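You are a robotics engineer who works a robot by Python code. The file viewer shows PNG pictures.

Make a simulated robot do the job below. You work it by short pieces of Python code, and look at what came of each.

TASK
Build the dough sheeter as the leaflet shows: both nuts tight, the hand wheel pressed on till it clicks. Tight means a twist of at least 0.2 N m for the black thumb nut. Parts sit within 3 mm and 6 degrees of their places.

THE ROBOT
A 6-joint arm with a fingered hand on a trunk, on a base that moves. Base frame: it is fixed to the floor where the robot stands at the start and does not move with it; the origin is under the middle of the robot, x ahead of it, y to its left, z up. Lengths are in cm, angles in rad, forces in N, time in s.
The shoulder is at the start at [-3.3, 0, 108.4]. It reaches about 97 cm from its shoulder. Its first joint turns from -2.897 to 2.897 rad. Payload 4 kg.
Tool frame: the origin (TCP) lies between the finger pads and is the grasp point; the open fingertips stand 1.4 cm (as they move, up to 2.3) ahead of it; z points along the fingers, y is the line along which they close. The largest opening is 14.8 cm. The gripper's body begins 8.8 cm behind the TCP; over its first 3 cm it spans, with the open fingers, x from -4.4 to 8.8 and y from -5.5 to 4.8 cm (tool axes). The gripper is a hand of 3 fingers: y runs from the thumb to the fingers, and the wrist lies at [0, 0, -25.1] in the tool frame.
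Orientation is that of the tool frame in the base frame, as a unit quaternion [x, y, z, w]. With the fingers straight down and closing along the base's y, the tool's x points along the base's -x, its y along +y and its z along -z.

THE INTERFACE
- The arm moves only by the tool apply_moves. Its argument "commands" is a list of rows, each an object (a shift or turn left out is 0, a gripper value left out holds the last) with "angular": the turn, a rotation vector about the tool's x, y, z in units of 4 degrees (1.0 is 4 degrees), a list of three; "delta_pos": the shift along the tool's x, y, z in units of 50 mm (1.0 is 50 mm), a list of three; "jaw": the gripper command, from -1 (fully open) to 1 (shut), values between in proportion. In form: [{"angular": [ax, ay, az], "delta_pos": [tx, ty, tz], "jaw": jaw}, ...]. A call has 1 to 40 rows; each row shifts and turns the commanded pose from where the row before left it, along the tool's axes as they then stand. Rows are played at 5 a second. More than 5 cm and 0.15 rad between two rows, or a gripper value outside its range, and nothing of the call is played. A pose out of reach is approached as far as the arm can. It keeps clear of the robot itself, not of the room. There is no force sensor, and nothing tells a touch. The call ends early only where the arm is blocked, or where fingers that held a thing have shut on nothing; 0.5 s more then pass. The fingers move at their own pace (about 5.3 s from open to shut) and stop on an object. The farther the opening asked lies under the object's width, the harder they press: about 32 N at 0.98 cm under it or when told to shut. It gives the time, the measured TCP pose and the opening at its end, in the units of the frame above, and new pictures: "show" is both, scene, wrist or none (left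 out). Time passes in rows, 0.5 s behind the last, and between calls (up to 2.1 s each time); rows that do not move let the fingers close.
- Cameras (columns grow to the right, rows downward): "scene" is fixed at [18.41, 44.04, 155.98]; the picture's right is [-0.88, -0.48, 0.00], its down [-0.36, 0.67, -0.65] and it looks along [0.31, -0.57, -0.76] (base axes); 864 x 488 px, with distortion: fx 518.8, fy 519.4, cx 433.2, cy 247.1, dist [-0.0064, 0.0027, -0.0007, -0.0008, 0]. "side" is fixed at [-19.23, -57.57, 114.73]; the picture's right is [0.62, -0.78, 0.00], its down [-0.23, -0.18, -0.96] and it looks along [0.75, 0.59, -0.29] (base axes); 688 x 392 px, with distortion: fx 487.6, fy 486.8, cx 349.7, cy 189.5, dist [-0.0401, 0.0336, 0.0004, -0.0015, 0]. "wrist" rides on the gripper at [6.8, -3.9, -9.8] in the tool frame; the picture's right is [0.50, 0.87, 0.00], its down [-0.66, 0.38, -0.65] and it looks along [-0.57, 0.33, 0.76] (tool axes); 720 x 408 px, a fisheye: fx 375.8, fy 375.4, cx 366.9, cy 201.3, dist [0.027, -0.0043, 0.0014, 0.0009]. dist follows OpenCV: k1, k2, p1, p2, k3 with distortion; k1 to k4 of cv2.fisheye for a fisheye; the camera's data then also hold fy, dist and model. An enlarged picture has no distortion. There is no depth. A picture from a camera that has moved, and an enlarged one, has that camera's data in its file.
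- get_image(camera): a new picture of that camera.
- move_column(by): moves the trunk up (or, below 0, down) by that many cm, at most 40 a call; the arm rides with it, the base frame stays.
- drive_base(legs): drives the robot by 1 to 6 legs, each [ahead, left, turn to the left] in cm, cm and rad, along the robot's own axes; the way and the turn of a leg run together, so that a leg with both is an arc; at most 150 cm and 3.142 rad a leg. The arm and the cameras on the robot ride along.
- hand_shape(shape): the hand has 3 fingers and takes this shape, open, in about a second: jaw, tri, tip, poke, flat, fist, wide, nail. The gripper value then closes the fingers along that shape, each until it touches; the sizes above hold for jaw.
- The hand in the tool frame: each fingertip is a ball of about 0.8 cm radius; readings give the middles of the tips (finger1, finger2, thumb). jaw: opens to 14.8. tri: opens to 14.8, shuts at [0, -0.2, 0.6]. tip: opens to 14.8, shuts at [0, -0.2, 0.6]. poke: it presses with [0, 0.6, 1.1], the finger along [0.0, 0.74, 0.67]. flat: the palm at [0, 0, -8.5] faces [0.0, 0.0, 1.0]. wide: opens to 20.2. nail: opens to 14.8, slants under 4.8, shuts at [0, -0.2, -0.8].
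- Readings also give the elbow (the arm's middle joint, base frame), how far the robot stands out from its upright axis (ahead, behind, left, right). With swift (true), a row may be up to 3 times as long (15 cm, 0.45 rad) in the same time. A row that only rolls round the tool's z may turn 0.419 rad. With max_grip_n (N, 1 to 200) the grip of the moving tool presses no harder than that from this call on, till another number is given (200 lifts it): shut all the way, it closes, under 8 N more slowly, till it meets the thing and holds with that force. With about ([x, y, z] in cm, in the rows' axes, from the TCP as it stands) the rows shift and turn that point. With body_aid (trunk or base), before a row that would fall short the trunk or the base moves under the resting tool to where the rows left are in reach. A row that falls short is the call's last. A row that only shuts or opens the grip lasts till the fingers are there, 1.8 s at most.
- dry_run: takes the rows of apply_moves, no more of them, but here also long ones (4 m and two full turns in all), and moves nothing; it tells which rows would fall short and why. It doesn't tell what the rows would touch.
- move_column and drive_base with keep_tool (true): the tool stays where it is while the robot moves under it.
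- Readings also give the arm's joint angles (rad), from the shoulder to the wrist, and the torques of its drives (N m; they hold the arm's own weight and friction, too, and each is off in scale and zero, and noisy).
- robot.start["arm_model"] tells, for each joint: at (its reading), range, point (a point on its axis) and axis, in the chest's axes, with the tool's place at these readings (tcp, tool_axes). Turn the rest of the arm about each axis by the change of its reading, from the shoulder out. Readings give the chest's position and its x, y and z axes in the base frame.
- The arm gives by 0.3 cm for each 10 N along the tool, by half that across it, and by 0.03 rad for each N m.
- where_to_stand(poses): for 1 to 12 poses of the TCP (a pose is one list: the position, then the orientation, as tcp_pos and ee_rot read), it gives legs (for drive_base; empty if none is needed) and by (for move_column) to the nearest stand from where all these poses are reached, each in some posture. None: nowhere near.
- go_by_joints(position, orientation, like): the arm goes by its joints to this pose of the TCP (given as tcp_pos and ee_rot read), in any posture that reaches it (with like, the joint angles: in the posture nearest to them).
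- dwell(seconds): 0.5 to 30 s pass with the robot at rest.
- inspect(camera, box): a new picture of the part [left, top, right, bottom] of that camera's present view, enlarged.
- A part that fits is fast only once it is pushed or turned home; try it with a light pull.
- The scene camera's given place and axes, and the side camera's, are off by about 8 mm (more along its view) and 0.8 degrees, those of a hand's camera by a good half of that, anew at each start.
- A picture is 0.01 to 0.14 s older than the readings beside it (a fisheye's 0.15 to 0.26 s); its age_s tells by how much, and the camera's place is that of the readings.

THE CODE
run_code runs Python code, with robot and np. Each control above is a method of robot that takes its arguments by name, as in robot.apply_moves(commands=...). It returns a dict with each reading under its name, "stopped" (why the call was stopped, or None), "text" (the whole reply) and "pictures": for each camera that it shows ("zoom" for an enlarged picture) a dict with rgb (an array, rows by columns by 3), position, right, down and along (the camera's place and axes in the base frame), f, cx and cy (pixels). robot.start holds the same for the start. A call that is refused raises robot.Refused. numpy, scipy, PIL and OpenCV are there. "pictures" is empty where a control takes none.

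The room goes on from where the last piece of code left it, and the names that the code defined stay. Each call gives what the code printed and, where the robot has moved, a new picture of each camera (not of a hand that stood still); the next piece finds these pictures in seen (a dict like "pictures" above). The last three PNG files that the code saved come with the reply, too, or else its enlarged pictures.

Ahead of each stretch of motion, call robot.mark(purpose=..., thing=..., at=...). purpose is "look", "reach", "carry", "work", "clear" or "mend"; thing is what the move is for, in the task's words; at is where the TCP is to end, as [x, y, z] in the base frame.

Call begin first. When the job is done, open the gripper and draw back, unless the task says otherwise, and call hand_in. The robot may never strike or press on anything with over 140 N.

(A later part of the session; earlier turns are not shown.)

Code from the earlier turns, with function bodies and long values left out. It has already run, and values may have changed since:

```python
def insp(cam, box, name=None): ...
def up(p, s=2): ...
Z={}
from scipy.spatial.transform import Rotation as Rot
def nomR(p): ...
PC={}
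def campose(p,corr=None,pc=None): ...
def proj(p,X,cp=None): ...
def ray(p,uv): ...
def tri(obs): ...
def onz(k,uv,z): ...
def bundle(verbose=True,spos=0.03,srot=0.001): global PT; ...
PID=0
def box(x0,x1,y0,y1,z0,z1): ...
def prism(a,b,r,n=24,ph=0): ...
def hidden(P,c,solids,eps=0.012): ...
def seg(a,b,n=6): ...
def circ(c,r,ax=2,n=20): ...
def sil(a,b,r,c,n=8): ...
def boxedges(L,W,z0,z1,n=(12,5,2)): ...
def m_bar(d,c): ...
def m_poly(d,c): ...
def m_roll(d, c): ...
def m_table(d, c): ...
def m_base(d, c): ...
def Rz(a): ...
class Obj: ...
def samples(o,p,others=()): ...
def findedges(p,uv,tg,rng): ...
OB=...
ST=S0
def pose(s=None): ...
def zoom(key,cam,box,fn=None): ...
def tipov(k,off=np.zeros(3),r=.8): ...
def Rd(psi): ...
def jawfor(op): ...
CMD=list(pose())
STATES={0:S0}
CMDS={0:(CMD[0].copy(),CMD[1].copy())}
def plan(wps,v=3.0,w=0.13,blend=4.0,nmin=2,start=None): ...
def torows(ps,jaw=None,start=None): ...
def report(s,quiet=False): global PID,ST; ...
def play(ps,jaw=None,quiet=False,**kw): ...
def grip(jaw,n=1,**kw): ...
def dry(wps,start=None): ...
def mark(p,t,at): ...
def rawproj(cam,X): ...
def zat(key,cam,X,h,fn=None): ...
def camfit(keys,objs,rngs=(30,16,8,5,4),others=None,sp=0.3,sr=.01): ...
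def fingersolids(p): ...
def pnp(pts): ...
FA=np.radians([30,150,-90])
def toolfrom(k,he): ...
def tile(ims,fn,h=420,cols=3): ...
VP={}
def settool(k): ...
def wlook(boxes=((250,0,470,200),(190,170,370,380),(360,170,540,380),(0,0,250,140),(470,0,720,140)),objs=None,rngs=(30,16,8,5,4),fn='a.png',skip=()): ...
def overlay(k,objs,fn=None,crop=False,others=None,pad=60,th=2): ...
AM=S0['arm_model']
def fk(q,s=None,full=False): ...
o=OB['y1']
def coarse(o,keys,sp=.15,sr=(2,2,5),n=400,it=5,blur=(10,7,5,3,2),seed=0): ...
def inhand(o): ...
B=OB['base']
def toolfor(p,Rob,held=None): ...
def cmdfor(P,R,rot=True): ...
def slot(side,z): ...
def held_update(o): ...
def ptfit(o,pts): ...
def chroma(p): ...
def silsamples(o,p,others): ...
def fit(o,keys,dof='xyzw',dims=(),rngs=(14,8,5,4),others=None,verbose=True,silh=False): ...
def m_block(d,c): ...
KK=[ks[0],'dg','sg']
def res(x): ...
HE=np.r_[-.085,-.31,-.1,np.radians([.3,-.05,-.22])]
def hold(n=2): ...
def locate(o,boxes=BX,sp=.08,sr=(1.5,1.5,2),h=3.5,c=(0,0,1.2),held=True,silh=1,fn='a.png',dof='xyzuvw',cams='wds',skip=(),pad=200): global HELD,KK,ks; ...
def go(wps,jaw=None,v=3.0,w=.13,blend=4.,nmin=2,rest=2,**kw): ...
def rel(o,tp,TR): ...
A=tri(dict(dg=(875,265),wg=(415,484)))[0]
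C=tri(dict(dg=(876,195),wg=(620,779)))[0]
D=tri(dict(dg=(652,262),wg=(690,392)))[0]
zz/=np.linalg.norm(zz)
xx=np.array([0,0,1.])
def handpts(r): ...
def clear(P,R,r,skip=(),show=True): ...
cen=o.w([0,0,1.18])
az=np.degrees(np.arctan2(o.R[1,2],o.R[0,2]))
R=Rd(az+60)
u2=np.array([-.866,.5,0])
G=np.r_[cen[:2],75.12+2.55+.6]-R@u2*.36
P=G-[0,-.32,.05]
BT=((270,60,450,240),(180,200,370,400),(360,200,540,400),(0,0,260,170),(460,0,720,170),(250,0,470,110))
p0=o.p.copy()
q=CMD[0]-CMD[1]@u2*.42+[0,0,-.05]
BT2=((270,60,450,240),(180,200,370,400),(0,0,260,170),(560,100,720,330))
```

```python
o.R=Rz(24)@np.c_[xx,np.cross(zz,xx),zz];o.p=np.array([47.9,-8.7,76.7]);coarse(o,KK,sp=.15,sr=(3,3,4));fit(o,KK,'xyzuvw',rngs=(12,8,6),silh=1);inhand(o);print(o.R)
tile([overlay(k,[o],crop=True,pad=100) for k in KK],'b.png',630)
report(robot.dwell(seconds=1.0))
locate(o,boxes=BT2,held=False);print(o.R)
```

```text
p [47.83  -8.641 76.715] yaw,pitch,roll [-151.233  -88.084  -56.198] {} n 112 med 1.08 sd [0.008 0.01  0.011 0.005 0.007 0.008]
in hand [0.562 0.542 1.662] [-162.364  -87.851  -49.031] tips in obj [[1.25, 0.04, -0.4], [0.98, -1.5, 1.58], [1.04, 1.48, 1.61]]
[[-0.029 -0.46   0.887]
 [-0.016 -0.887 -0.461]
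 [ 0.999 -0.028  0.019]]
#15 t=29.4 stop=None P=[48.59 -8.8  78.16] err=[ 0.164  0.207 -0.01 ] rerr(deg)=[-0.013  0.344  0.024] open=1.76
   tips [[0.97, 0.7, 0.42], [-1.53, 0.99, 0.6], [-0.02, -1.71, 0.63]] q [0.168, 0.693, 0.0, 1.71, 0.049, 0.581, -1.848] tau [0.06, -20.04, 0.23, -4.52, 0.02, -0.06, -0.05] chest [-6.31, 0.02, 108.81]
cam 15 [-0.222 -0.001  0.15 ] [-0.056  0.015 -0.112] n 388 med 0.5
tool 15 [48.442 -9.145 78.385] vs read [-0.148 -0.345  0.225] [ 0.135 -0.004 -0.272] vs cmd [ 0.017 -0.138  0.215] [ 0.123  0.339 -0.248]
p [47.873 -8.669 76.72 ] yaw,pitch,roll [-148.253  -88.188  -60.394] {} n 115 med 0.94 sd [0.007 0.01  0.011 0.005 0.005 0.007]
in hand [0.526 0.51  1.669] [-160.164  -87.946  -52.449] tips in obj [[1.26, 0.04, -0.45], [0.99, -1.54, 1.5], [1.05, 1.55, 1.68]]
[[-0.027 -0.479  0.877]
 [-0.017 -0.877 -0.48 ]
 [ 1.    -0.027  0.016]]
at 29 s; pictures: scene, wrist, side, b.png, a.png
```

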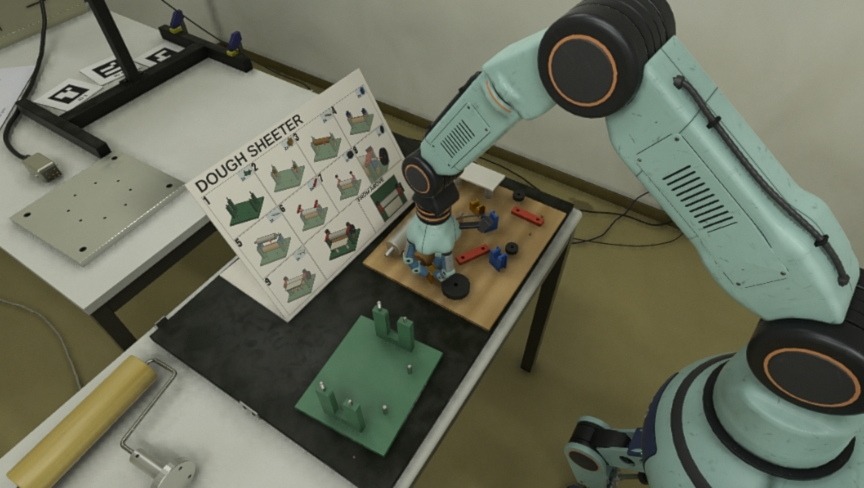

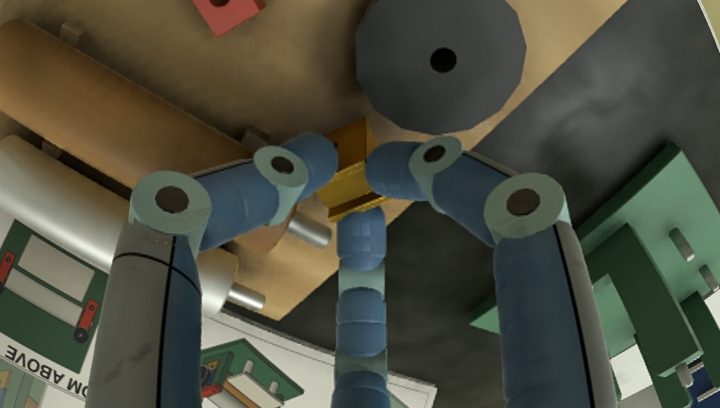

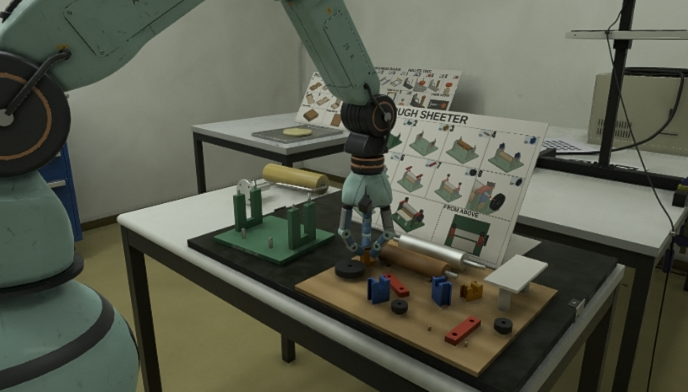

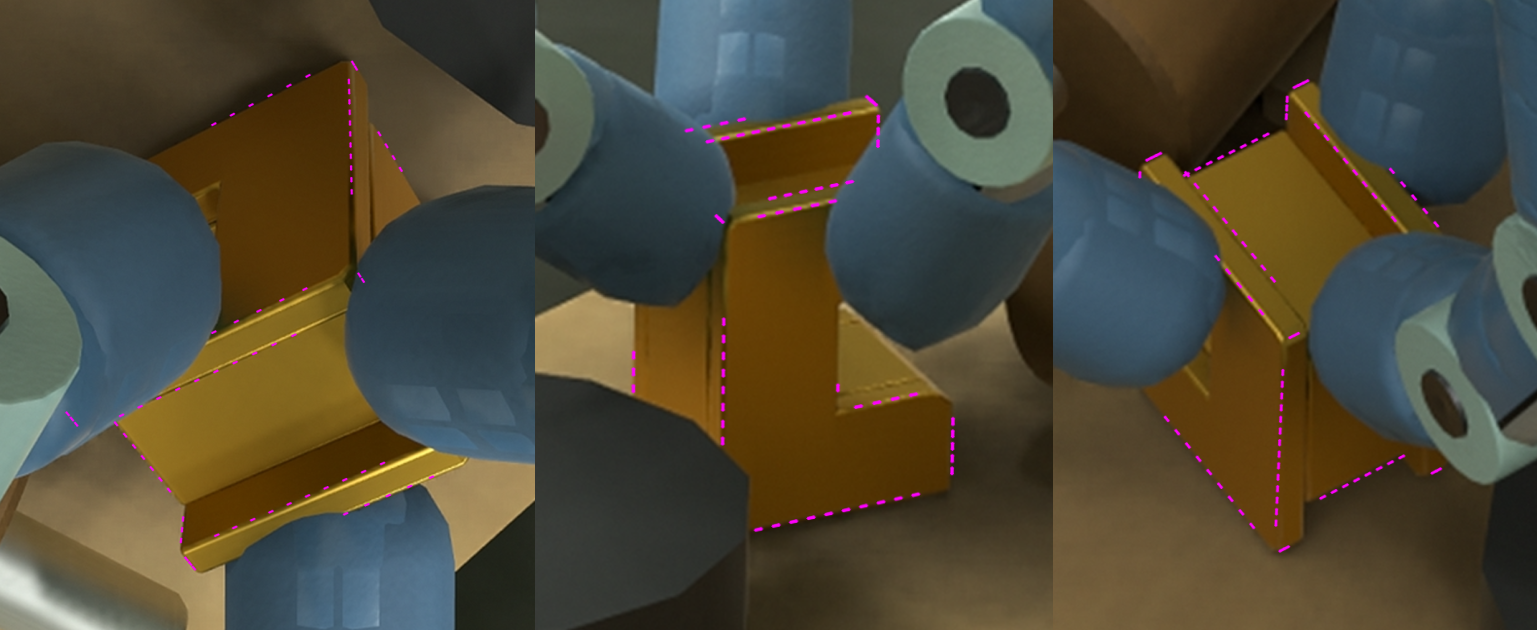

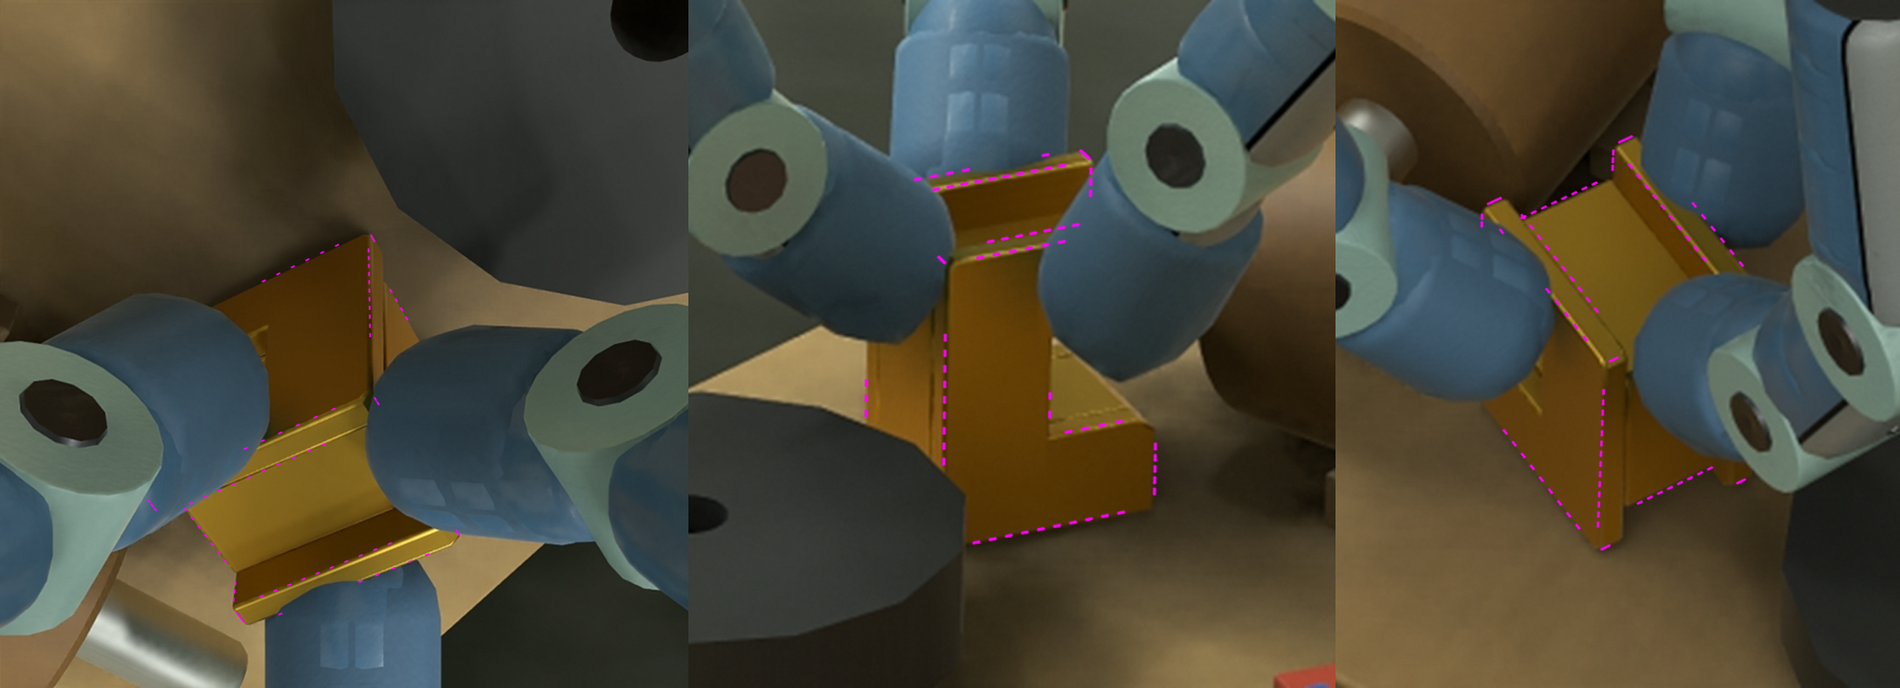

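```python
ZM=74.32
def Ry(a): return Rot.from_euler('y',a,degrees=True).as_matrix()
def Rx(a): return Rot.from_euler('x',a,degrees=True).as_matrix()
Rs=np.c_[[0,0,1.],[0,-1,0],[1,0,0]];Rt=B.R@Ry(-45)@Rs;piv=np.array([45.3,-.5,ZM+.02])
tp=piv-Rt@[-1.53,0,.05];P,R=cmdfor(*toolfor(tp,Rt));P+=[0,.15,.08]
P1,R1=cmdfor(*toolfor([47.2,-3,ZM+3.1],Rz(-12)@Rs))
wps=[(CMD[0]+[0,0,.9],None),(P1,R1),(P+[0,0,.8],R),(P,R)]
def check(wps,r,skip=(),**kw):
    off=VP[max(VP)][0]-CMDS[max(VP)][0];m={}
    for p,R in plan(wps,v=.7,w=.04,**kw):
        for k,v in clear(p+off,R,r,skip).items(): m[k]=min(m.get(k,1e9),v)
    print('clearance',m)
check(wps,1.9,['y1'],blend=1.5);dry(wps)
mark('mend','brass bearing block',P)
go(wps,v=1.6,w=.11,blend=1.5)
zat('dg','side',piv+[-1,0,2],5,'a.png');
```

```text
clearance {'wh': 0.4, 'wood': 1.33, 'zmin': 74.47, 'base': 0.69}
Traceback (most recent call last):
  File "code42", line 14, in <module>
    check(wps,1.9,['y1'],blend=1.5);dry(wps)
                                    ~~~^^^^^
  File "code13", line 50, in dry
    print(robot.dry_run(commands=torows([(np.array(a,float),b) for a,b in wps],start=start))['text'])
                                 ~~~~~~^^^^^^^^^^^^^^^^^^^^^^^^^^^^^^^^^^^^^^^^^^^^^^^^^^^^
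  File "code13", line 31, in torows
    r={'delta_pos':((q-p)@R/5).tolist(),'angular':(np.degrees(Rot.from_matrix(R.T@Q).as_rotvec())/4).tolist()}
                                                                              ~~~^~
ValueError: matmul: Input operand 1 does not have enough dimensions (has 0, gufunc core with signature (n?,k),(k,m?)->(n?,m?) requires 1)
at 29 s; pictures: none, as the robot has not moved
```

```python
def dry(wps):
    ps=[];R=CMD[1]
    for a,b in wps: R=R if b is None else b;ps.append((np.array(a,float),R))
    t=robot.dry_run(commands=torows(ps))['text'];print(t.split('fingertips at')[0]);return t.startswith('every row is in reach')
Rt=B.R@Ry(-43)@Rs;tp=piv-Rt@[-1.53,0,.05];P,R=cmdfor(*toolfor(tp,Rt));P+=[0,.15,.1]
wps=[(CMD[0]+[0,0,.9],None),(P1,R1),(P+[0,0,.8],R),(P,R)]
check(wps,1.9,['y1'],blend=1.5);assert dry(wps)
mark('mend','brass bearing block',P)
go(wps,v=1.6,w=.11,blend=1.5)
locate(o,boxes=((270,60,450,240),(0,0,260,170),(480,0,720,200),(540,170,720,408),(360,200,540,400)),pad=400);print(o.R,o.w([-1.53,0,.05]))
```

```text
clearance {'wh': 0.4, 'wood': 1.33, 'zmin': 74.68, 'base': 0.61}
would fall short: row 3, 4 (row 3: the arm can't take that pose from this posture; short by 3.2 cm and 0.489 rad; another posture of the arm reaches the last pose; with body_aid the robot looks for a place from which the rows are in reach)

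Traceback (most recent call last):
  File "code43", line 8, in <module>
    check(wps,1.9,['y1'],blend=1.5);assert dry(wps)
                                           ~~~^^^^^
AssertionError
at 29 s; pictures: scene, wrist, side
```

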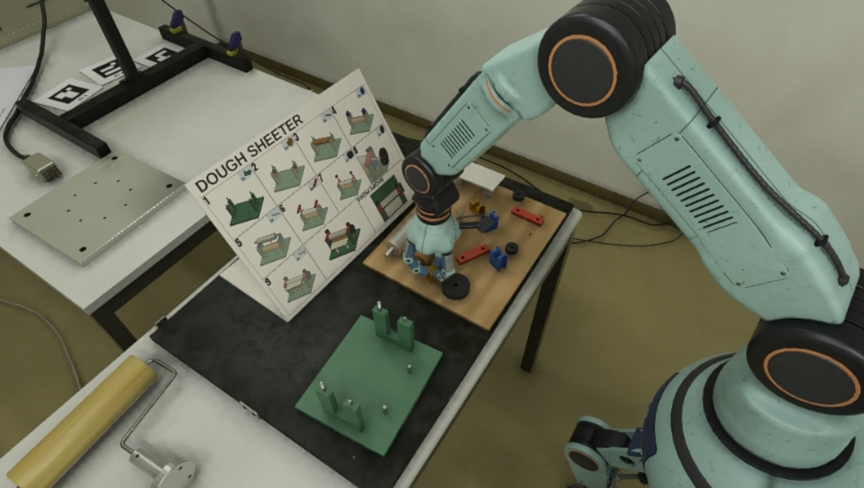

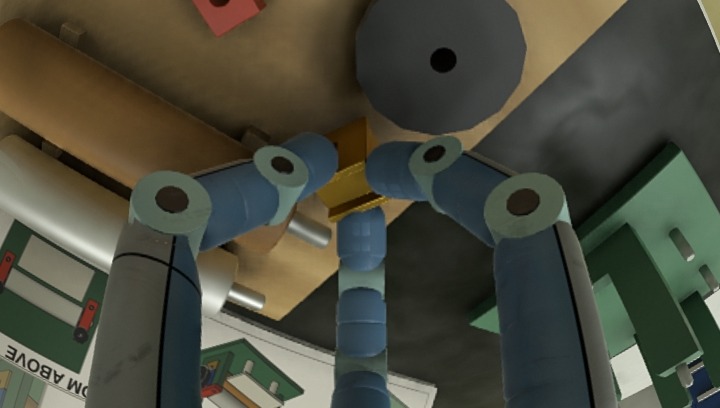

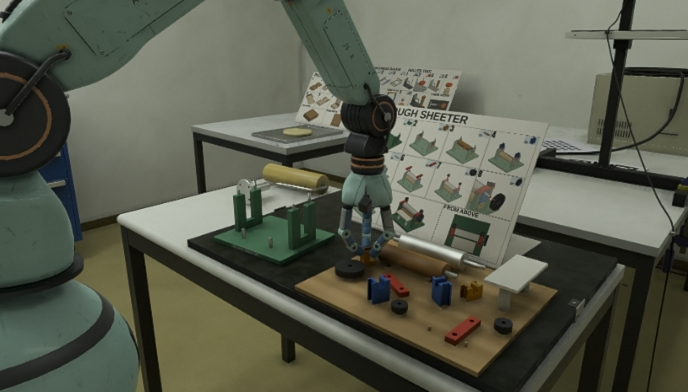

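```python
JI=[0,1,3,4,5,6];LIM=np.array(AM['range'])
def jac(q,s=None):
    P,R,ax,pt=fk(q,s,True);return P,R,np.vstack([np.cross(ax,P-pt).T,ax.T])[:,JI]
def ik(P,R,q):
    q=np.array(q,float)
    for _ in range(30):
        p,r,J=jac(q);e=np.r_[P-p,30*Rot.from_matrix(R@r.T).as_rotvec()];J[3:]*=30
        if np.linalg.norm(e)<.01: break
        d=np.linalg.solve(J.T@J+.3*np.eye(6),J.T@e);q[JI]+=d*min(1,.3/abs(d).max())
    return q,np.linalg.norm(e)
def ikpath(ps,q=None):
    q=np.array(ST['joint angles']) if q is None else q;Q=[q];E=0
    for P,R in ps: q,e=ik(P,R,q);Q.append(q);E=max(E,e)
    Q=np.array(Q);m=np.minimum(Q-LIM[:,0],LIM[:,1]-Q)[:,JI].min()
    print('end q',Q[-1].round(2),'limit margin %.2f min|q6| %.2f max step %.2f err %.2f'%(m,abs(Q[:,5]).min(),abs(np.diff(Q,axis=0)).max(),E));return Q
def leanplan(azb,xy,th=43):
    Rt=Rz(azb-180)@Ry(-th)@Rs;piv=np.r_[xy,ZM+.02];tp=piv-Rt@[-1.53,0,.05];P,R=cmdfor(*toolfor(tp,Rt));P+=[0,.15,.1]
    P1,R1=cmdfor(*toolfor([47.5,-2.2,ZM+3.1],Rz((azb+151)/2-180)@Rs))
    return [(CMD[0]+[0,0,.9],None),(P1,R1),(P+[0,0,.8],R),(P,R)]
for azb,xy in((151,(42,-2)),(135,(40.5,-2)),(210,(46,1)),(225,(46,1)),(235,(47,1))):
    wps=leanplan(azb,xy);print(azb);ikpath(plan(wps,v=1.6,w=.08,blend=1.5));check(wps,2.0,['y1'],blend=1.5)
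```

```text
151
end q [-0.24  0.68  0.    2.41 -2.4   0.84  1.03] limit margin 0.15 min|q6| 0.21 max step 0.62 err 0.01
clearance {'wh': 0.39, 'wood': 1.32, 'zmin': 74.62, 'base': 1.38}
135
end q [-0.34  0.69  0.    2.33 -1.98  0.8   0.98] limit margin 0.24 min|q6| 0.30 max step 0.46 err 0.01
clearance {'wh': 0.39, 'wood': 1.32, 'zmin': 74.62}
210
end q [ 0.21  0.69  0.    2.31  2.43  0.77 -5.29] limit margin -2.29 min|q6| 0.13 max step 0.77 err 0.01
clearance {'wh': 0.39, 'wood': 1.32, 'zmin': 74.62, 'base': 0.65}
225
end q [ 0.29  0.71  0.    2.19  2.    0.74 -5.17] limit margin -2.17 min|q6| 0.22 max step 0.47 err 0.01
clearance {'wh': 0.39, 'wood': 1.32, 'zmin': 74.62, 'base': 1.22}
235
end q [ 0.32  0.74  0.    2.07  1.7   0.74 -5.03] limit margin -2.03 min|q6| 0.29 max step 0.35 err 0.01
clearance {'wh': -0.49, 'wood': 1.32, 'zmin': 74.62, 'base': 1.35}
at 29 s; pictures: none, as the robot has not moved
```

```python
wps=leanplan(133,(41,-1.8));check(wps,2.0,['y1'],blend=1.5)
ps=plan(wps,v=1.8,w=.06,blend=1.5);print(len(ps));t=robot.dry_run(commands=torows(ps))['text'];print(t);assert t.startswith('every')
mark('mend','brass bearing block',wps[-1][0])
play(ps+[ps[-1]]*2)
locate(o,boxes=((270,60,450,240),(0,0,260,170),(480,0,720,200),(180,200,370,400),(360,200,540,400)),pad=400);print(o.R,o.w([-1.53,0,.05]))
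```

```text
clearance {'wh': 0.39, 'wood': 1.32, 'zmin': 74.62, 'base': 1.28}
20
every row is in reach
fingertips at the last pose, as now bent (base frame): [[39.4, 0.1, 75.9], [41.7, 0.1, 77.0], [39.5, -2.1, 77.1]]
#16 t=34.1 stop=None P=[39.89 -0.34 77.1 ] err=[0.11  0.027 0.065] rerr(deg)=[-0.122  0.269 -0.124] open=1.76
   tips [[1.14, 0.52, 0.38], [-1.53, 0.99, 0.6], [-0.02, -1.71, 0.63]] q [-0.349, 0.698, 0.0, 2.286, -1.908, 0.785, 0.93] tau [-1.14, -17.71, 0.01, -1.28, 0.02, 0.83, -0.06] chest [-6.3, 0.02, 108.81]
cam 16 [ 0.103 -0.275  0.183] [-0.078  0.075 -0.146] n 1000 med 0.59
tool 16 [39.915 -0.926 77.336] vs read [ 0.025 -0.586  0.236] [ 0.214 -0.098 -0.018] vs cmd [ 0.135 -0.559  0.3  ] [ 0.092  0.171 -0.141]
p [40.47  -1.291 75.619] yaw,pitch,roll [133.871 -46.493  -1.379] {} n 85 med 0.72 sd [0.012 0.008 0.008 0.004 0.007 0.008]
in hand [0.448 0.536 1.704] [-157.183  -87.195  -56.37 ] tips in obj [[1.35, 0.34, -0.53], [1.0, -1.51, 1.43], [1.09, 1.57, 1.66]]
[[-0.477 -0.733  0.485]
 [ 0.496 -0.68  -0.539]
 [ 0.725 -0.017  0.688]] [41.225 -2.078 74.543]
at 34 s; pictures: scene, wrist, side, a.png
```

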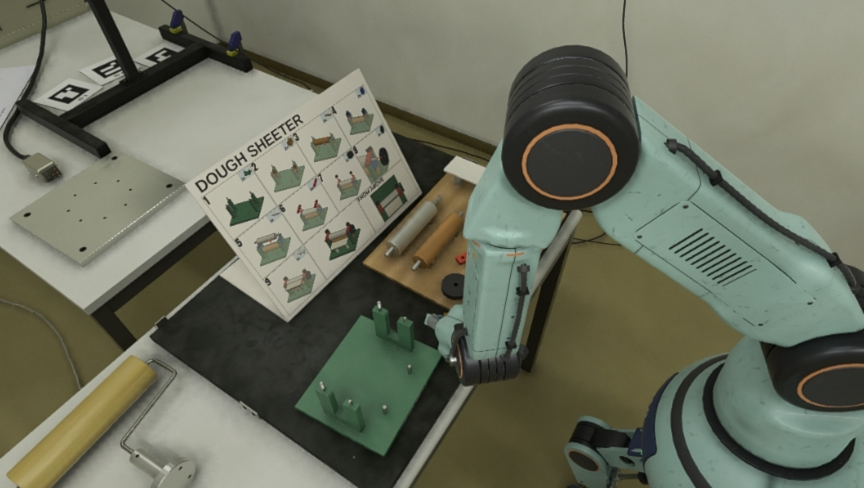

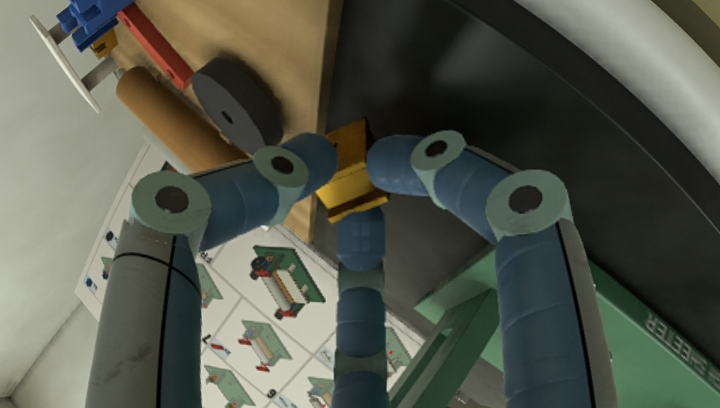

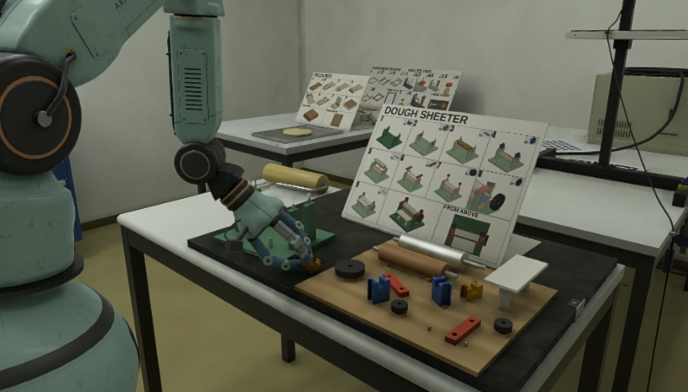

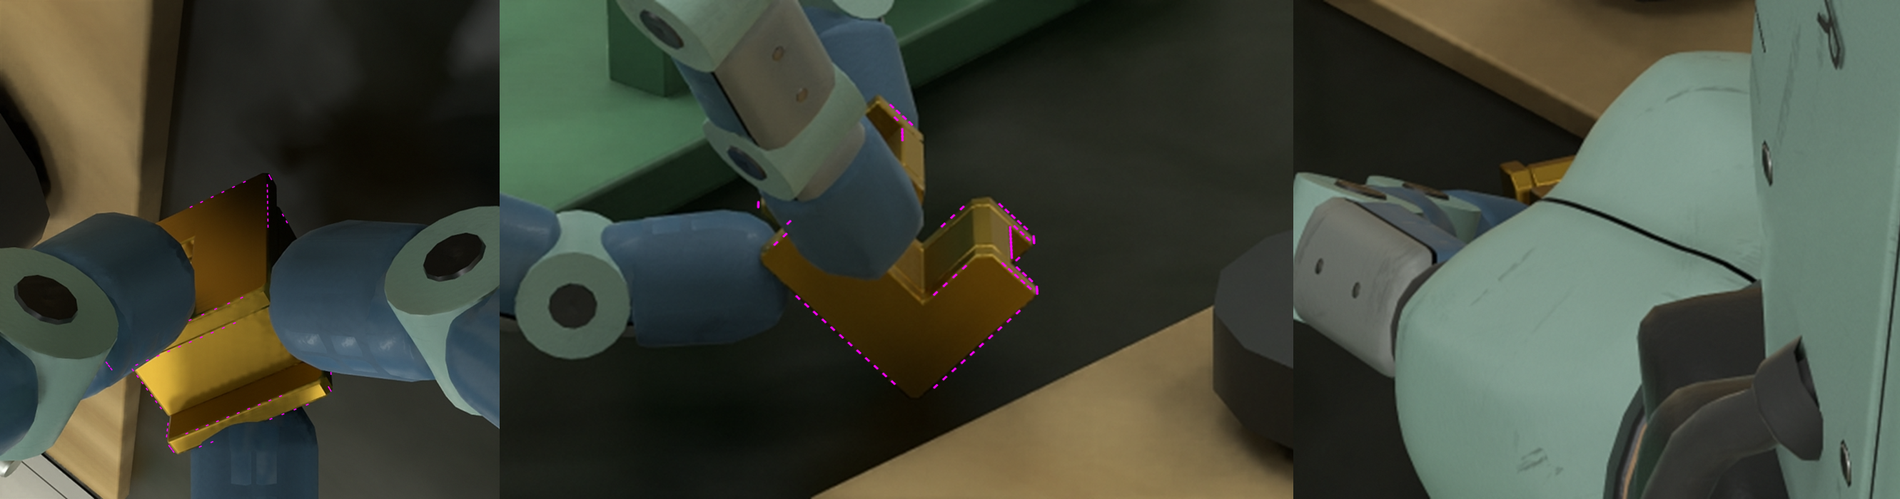

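```python
d=Rz(134)@[1,0,0];c=CMD[0].copy();R=CMD[1]
ps=[(c+[0,0,-.17],R),(c+[0,0,-.17]+d*.05,R),(c+[0,0,-.1]+d*.2,R),(c+d*.5,R),(c+d*.9+[0,0,.05],R),(c+d*1.3+[0,0,.1],R),(c+d*1.7+[0,0,.3],R),(c+d*2.2+[0,0,1.2],R),(c+d*2.5+[0,0,2.5],R)]
mark('mend','brass bearing block',ps[-1][0])
play(ps+ps[-1:],jaw=lambda i,n:None if i==0 else jawfor(3.6))
o.R=Rz(134);o.p=np.array([41.22,-2.08,ZM])+d*1.55
zat('dg','side',o.p+[0,0,1.2],4,'a.png');
```

```text
#17 t=37.1 stop=None P=[38.19  1.43 79.49] err=[ 0.147 -0.001 -0.045] rerr(deg)=[0.06  0.269 0.044] open=3.55
   tips [[2.26, 1.27, 0.43], [-2.28, 1.32, 0.65], [0.01, -2.61, 0.58]] q [-0.421, 0.625, 0.0, 2.335, -1.813, 0.789, 0.894] tau [-1.43, -16.07, 0.07, -1.2, 0.09, 0.7, -0.14] chest [-6.33, 0.02, 108.81]
at 37 s; pictures: scene, wrist, side, a.png
```

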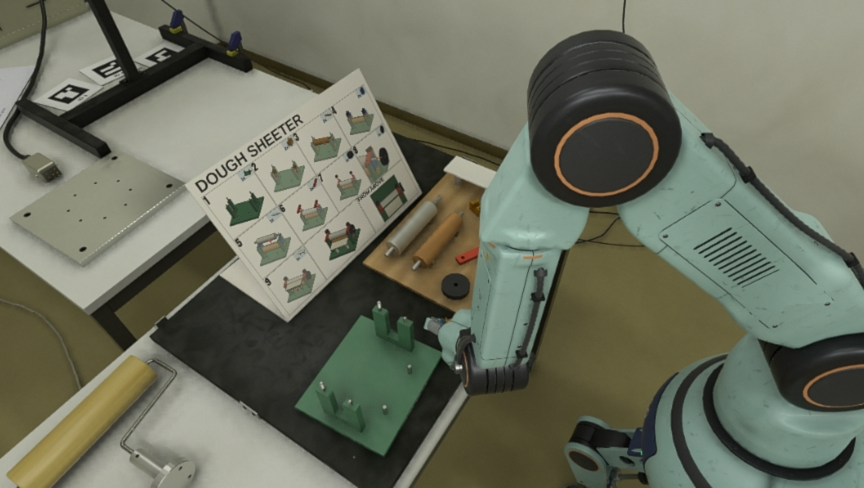

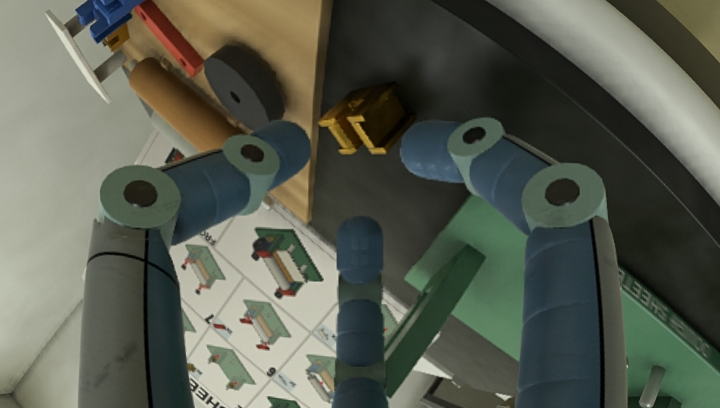

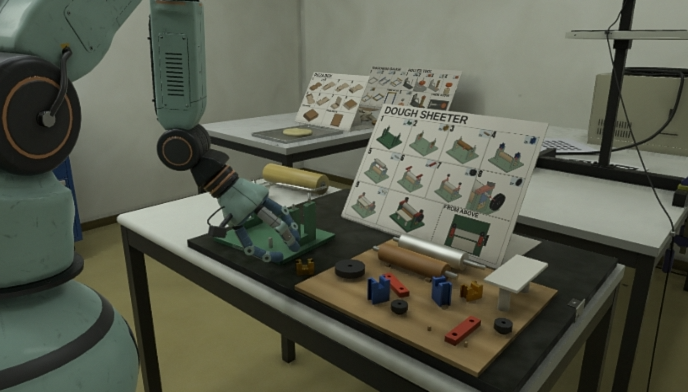

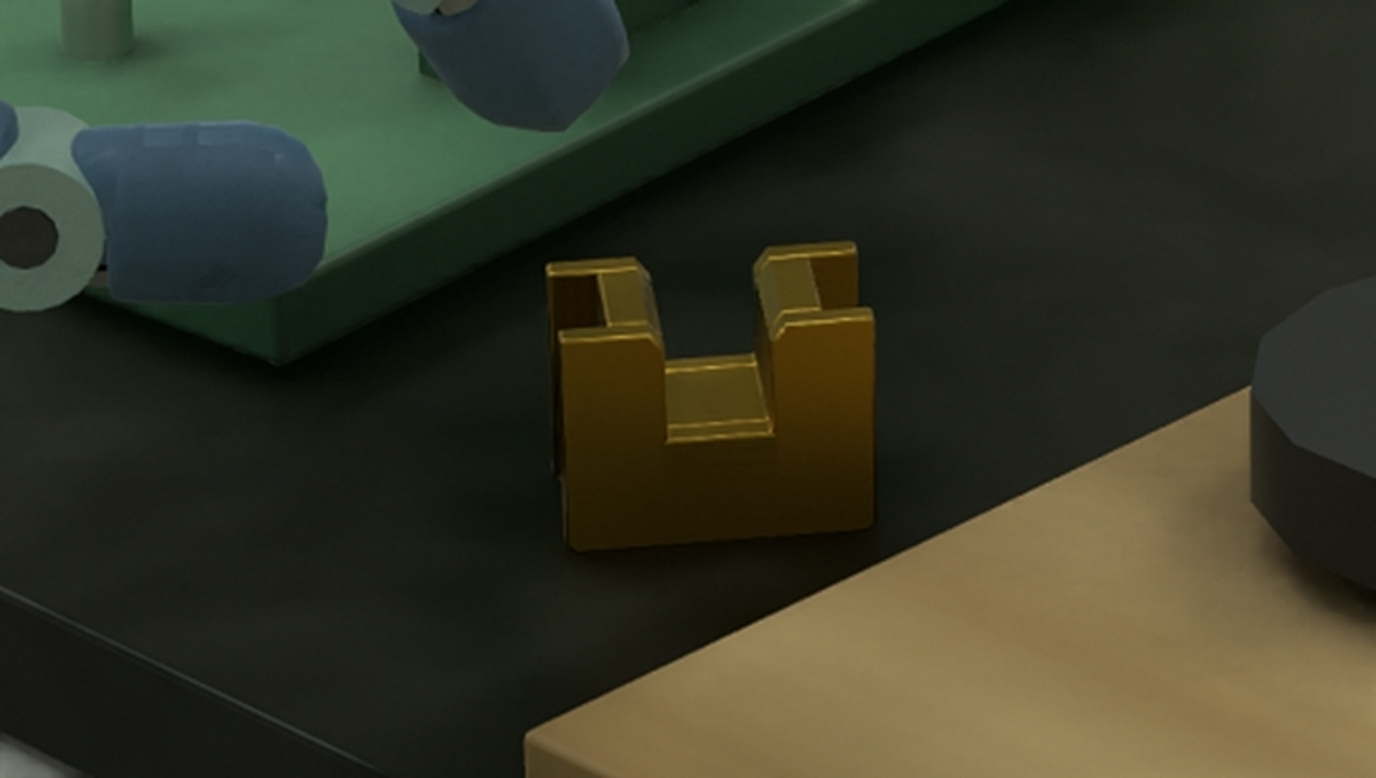

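```python
ks=wlook(boxes=((290,50,450,190),(0,0,260,170),(480,170,720,408),(180,200,370,400),(360,200,540,400)),skip=['y1'],fn=None);Z['dg']['tool']=VP[PID]
ptfit(o,[('dg',X,np.array(uv)) for X,uv in(([1.58,.94,2.365],(560,336)),([-1.58,.94,2.365],(875,316)),([1.58,-.94,2.365],(546,263)),([-1.58,-.94,2.365],(856,241)),([1.5,.94,0],(572,551)),([-1.5,.94,0],(868,529)))])
oo,dd=ray(Z['dg'],proj(Z['dg'],o.p));o.p=oo+dd*(ZM-oo[2])/dd[2];o.R=Rz(o.eul()[0])
coarse(o,[ks[0],'dg'],sp=.1,sr=(.1,.1,1));o.R=Rz(o.eul()[0]);fit(o,[ks[0],'dg'],'xyzw',rngs=(10,6),silh=1)
tile([overlay(k,[o],crop=True,pad=100) for k in [ks[0],'dg']],'b.png',500)
R=Rd(o.eul()[0]-180);G=o.p+R@[0,.68,0]+[0,0,2.35];print(G,clear(G,R,2.8))
RB=Rot.from_rotvec(np.radians([-.12,-.25,.22])).as_matrix()
P=G-[.03,-.3,.1];wps=[(P+[0,0,3.5],RB@R),(P,RB@R)];check(wps,2.75,blend=1.5);ps=plan(wps,v=1.8,w=.07,blend=1.5);ikpath(ps)
mark('mend','brass bearing block',G)
play(ps+[ps[-1]]*2,jaw=jawfor(4.0))
ks=wlook(boxes=BT+((560,100,720,330),));inhand(o);print(VP[PID][0]-G)
```

```text
cam 17 [ 0.293 -0.438 -0.457] [-0.021 -0.042 -0.173] n 1115 med 0.51
tool 17 [38.378  0.861 79.122] vs read [ 0.188 -0.569 -0.368] [ 0.085 -0.147 -0.213] vs cmd [ 0.335 -0.57  -0.413] [ 0.145  0.121 -0.169]
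p [40.008 -1.414 74.456] yaw,pitch,roll [138.199  -0.464   1.477] [ 0. -0. -1. -1.  1. -2. -2.  0.  1.  0.  1.  2.]
p [40.211 -1.236 74.344] yaw,pitch,roll [138.957   0.      0.   ] {} n 153 med 1.12 sd [0.009 0.006 0.007 0.004]
[40.658 -0.723 76.694] {'y1': 0.45, 'zmin': 75.24}
clearance {'zmin': 74.72, 'base': 1.31, 'y1': 0.29}
end q [ 0.01  0.6   0.    2.03 -0.    0.34 -0.87] limit margin 0.23 min|q6| 0.32 max step 0.23 err 0.01
#18 t=40.9 stop=None P=[40.88 -0.43 76.55] err=[ 0.252 -0.007 -0.044] rerr(deg)=[-0.176  0.116  0.327] open=3.87
   tips [[2.42, 1.43, 0.63], [-2.36, 1.4, 0.6], [-0.04, -2.84, 0.61]] q [0.009, 0.6, 0.0, 2.028, -0.007, 0.347, -0.866] tau [-0.38, -18.31, 0.12, -3.02, 0.04, -0.03, 0.0] chest [-6.31, 0.02, 108.81]
cam 18 [-0.179 -0.763  0.23 ] [1.965 0.051 0.409] n 565 med 0.9
tool 18 [40.581 -1.117 76.745] vs read [-0.299 -0.687  0.195] [ 2.214 -0.095  0.343] vs cmd [-0.047 -0.694  0.151] [2.037 0.013 0.672]
in hand [ 0.161 -0.397  2.394] [179.127   1.09    1.597] tips in obj [[2.25, -1.74, 1.86], [-2.53, -1.79, 1.8], [-0.27, 2.49, 1.71]]
[-0.077 -0.394  0.051]
at 41 s; pictures: scene, wrist, side, b.png, a.png
```

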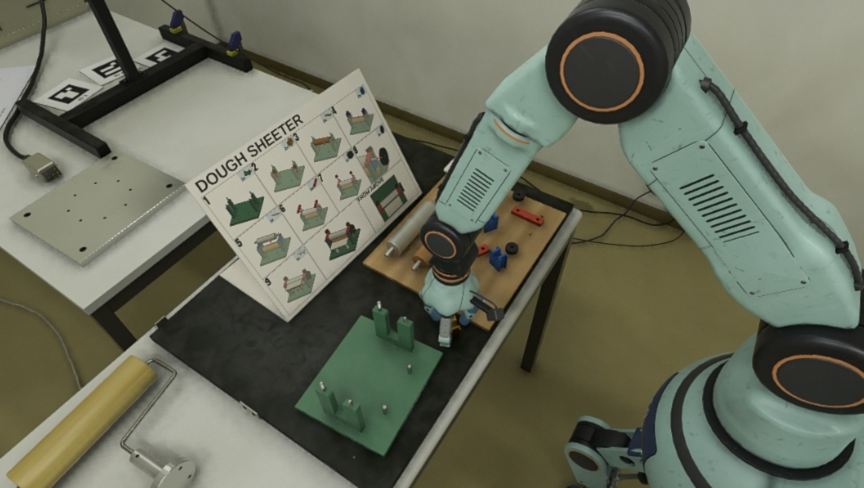

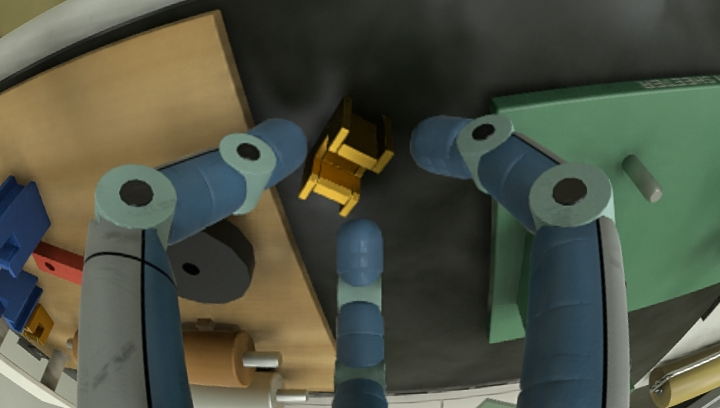

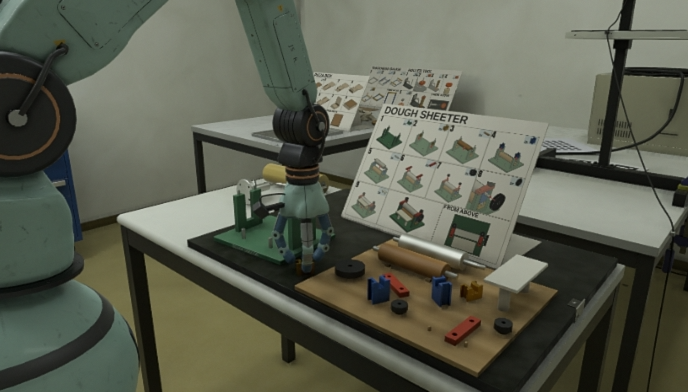

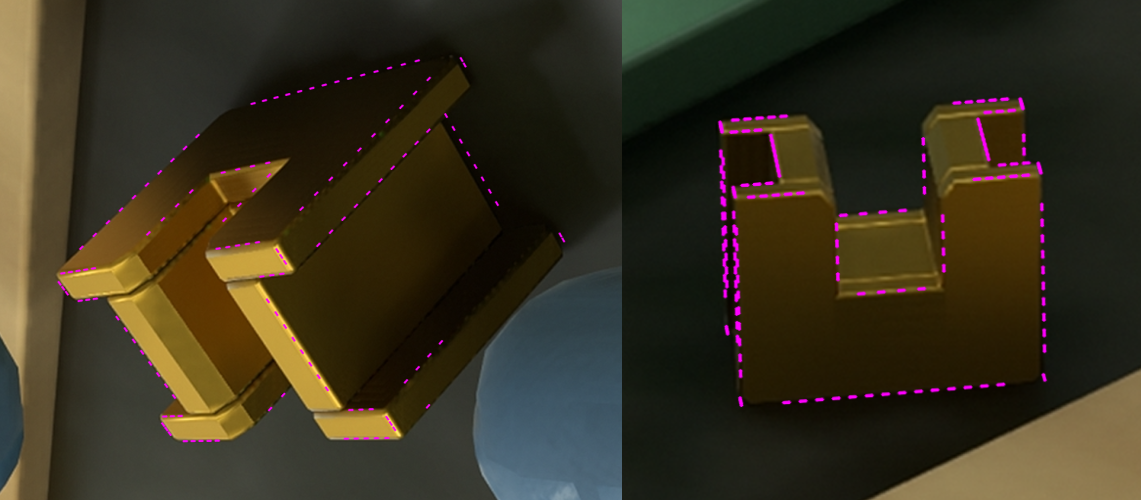

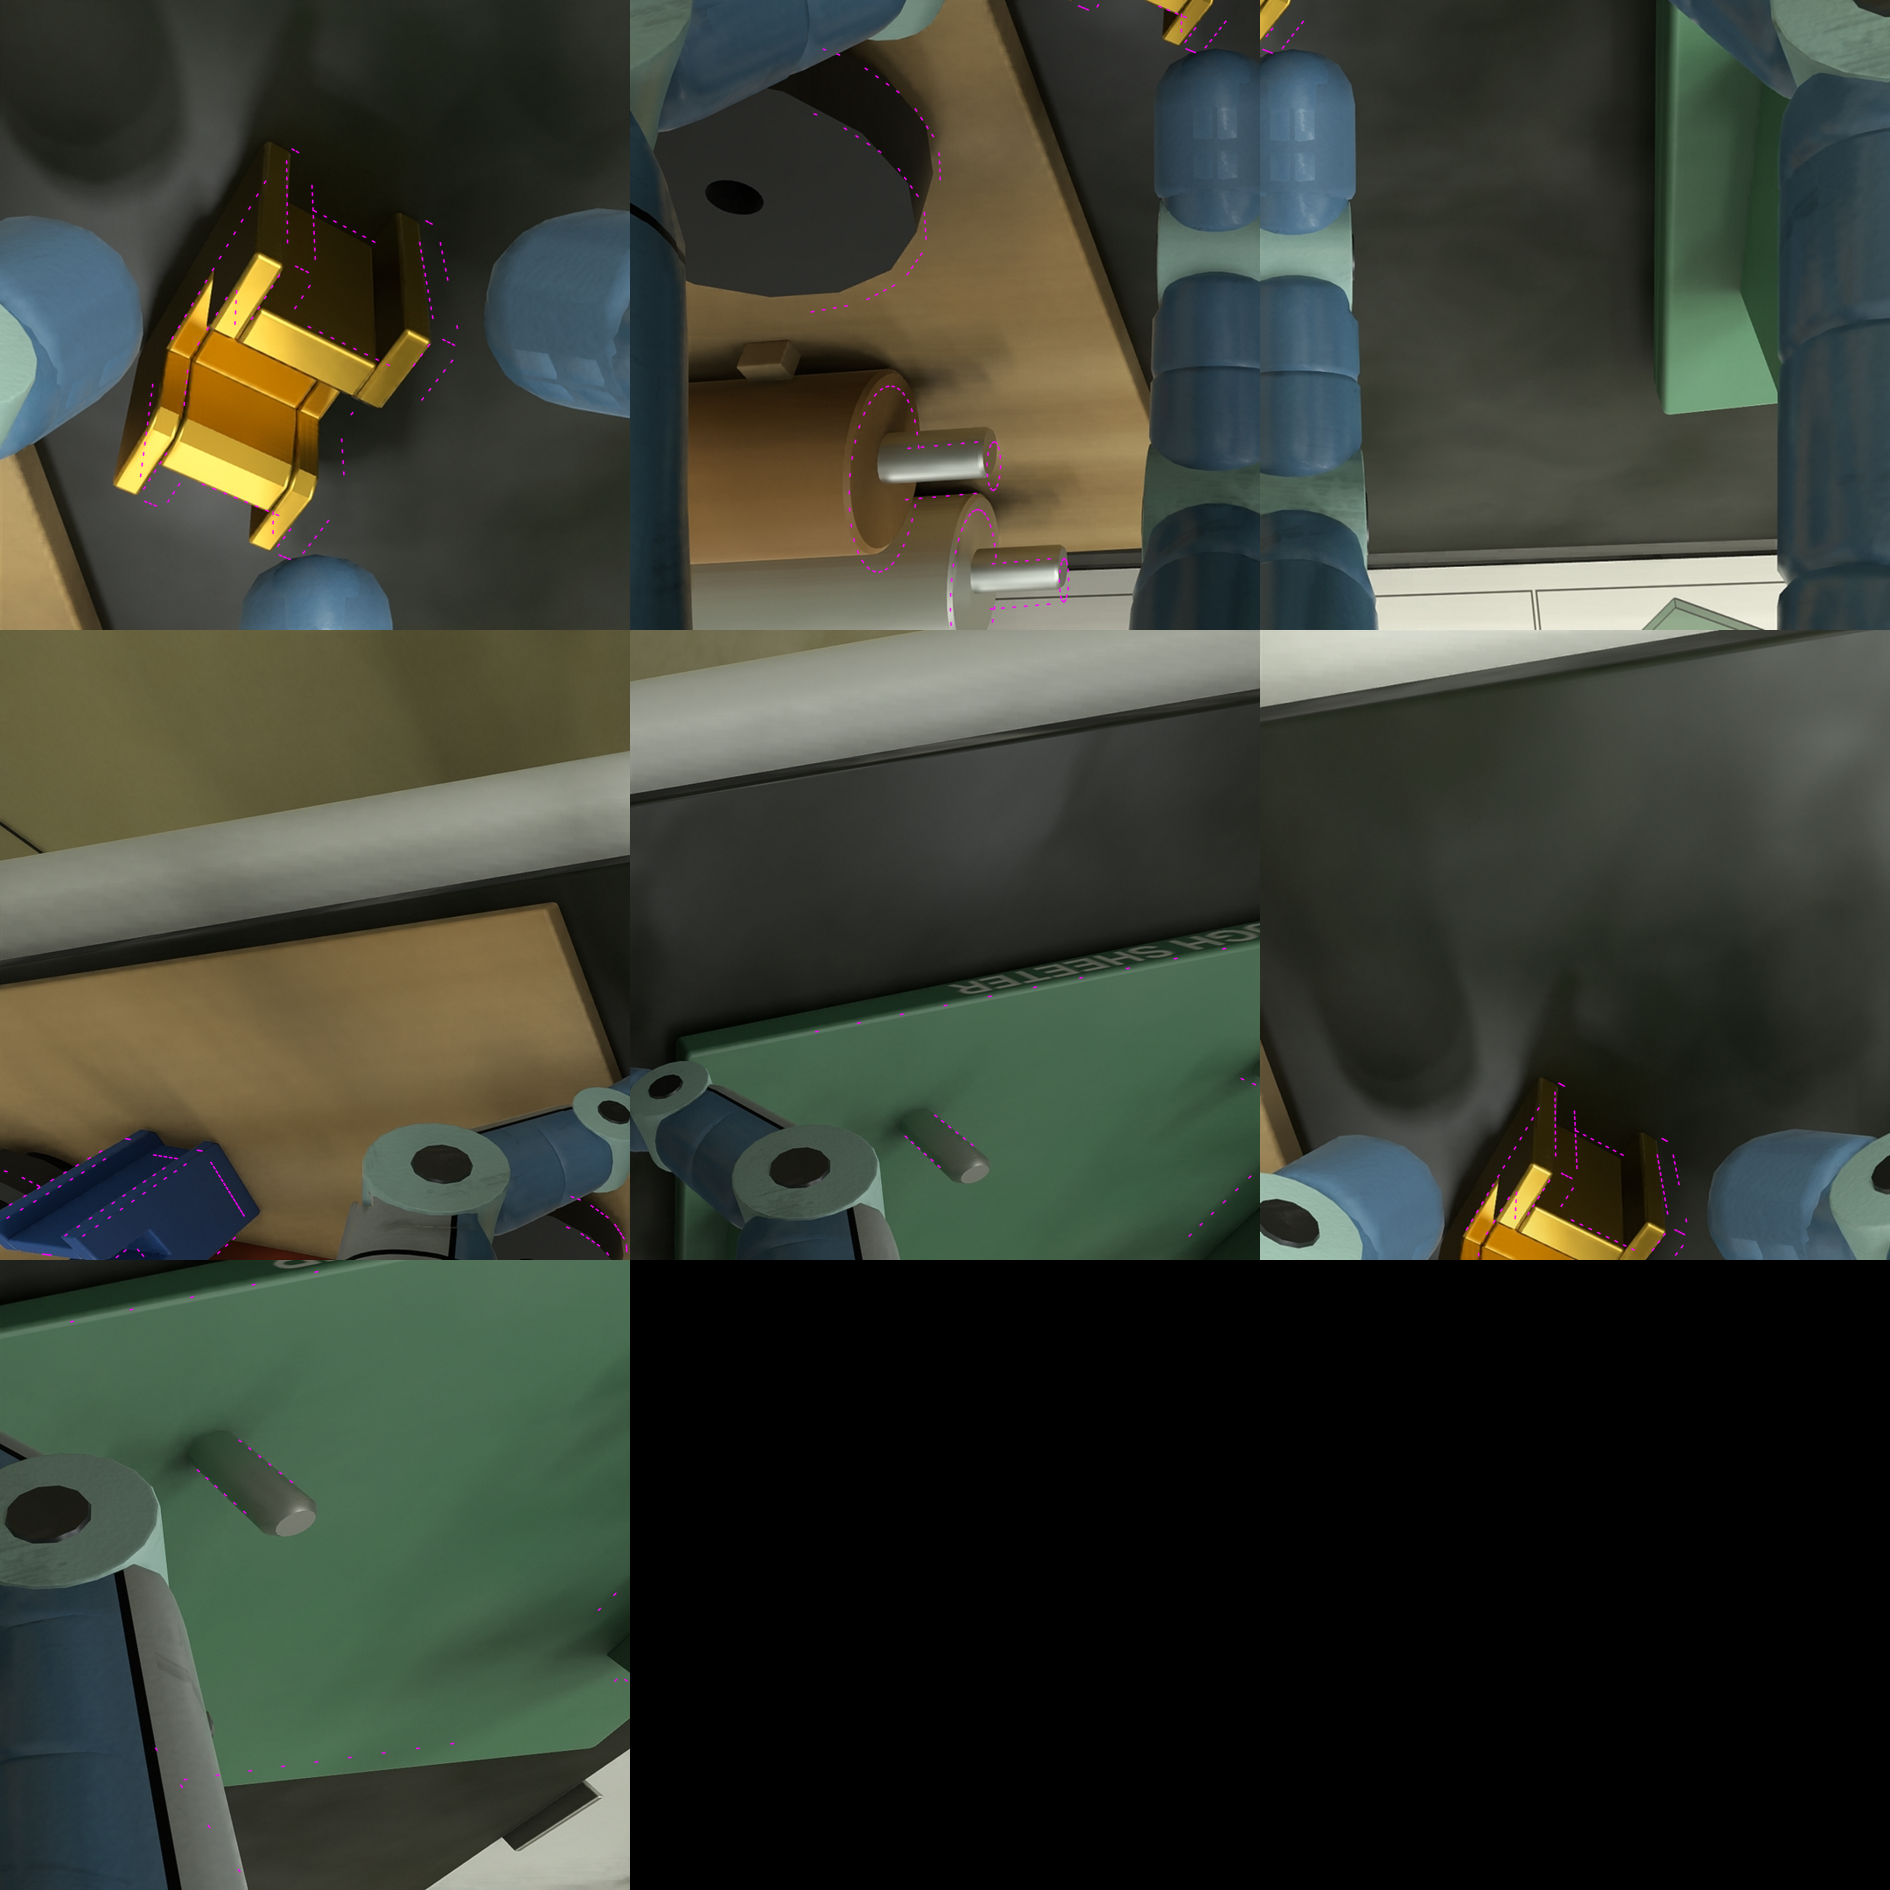

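```python
def OFF(P): return np.array([-.1-.0065*(P[0]-45),-.39-.0065*P[1],.2])
ROFF=Rot.from_rotvec(np.radians([.13,0,-.17])).as_matrix()
def initpc(k):
    p=Z[k];pid=p['pid'];PC[pid]=np.zeros(6);pos,_=campose(p);P0,R0_=toolfrom(k,HE);P,R=pose(STATES[pid]);P=P+OFF(P);R=ROFF@R;D=R@R0_.T
    PC[pid]=np.r_[P+D@(pos-P0)-pos,Rot.from_matrix(D).as_rotvec()]
def wlook(boxes,objs=None,rngs=(24,14,8,5,4),fn=None,skip=()):
    keys=[]
    for i,bx in enumerate(boxes): zoom(f'w{PID}_{i}','wrist',bx);keys.append(f'w{PID}_{i}')
    initpc(keys[0]);P,R=toolfrom(keys[0],HE)
    for k in keys: Z[k]['tool']=(P,R)
    camfit(keys,objs or [o for n,o in OB.items() if n not in skip],rngs);settool(keys[0])
    if fn: tile([overlay(k,OB.values()) for k in keys],fn,470,4)
    for k in list(Z):
        if k[0]=='w' and '_' in k and 5<Z[k]['pid']<PID-3: del Z[k]
    return keys
BT=BT[:5]+((560,100,720,330),(0,100,160,330))
ks=wlook(BT,fn='a.png');inhand(o);print(VP[PID][0]-G)
```

```text
cam 18 [-0.04  -0.092  0.255] [-0.027  0.141 -0.176] n 897 med 1.0
tool 18 [40.688 -0.858 76.811] vs read [-0.192 -0.428  0.261] [ 0.221 -0.007 -0.24 ] vs cmd [ 0.061 -0.435  0.216] [0.045 0.108 0.088]
in hand [ 0.122 -0.599  2.466] [179.692  -0.156   0.038] tips in obj [[2.31, -2.02, 1.83], [-2.47, -2.01, 1.87], [-0.17, 2.24, 1.85]]
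[ 0.031 -0.135  0.116]
at 41 s; pictures: a.png
```

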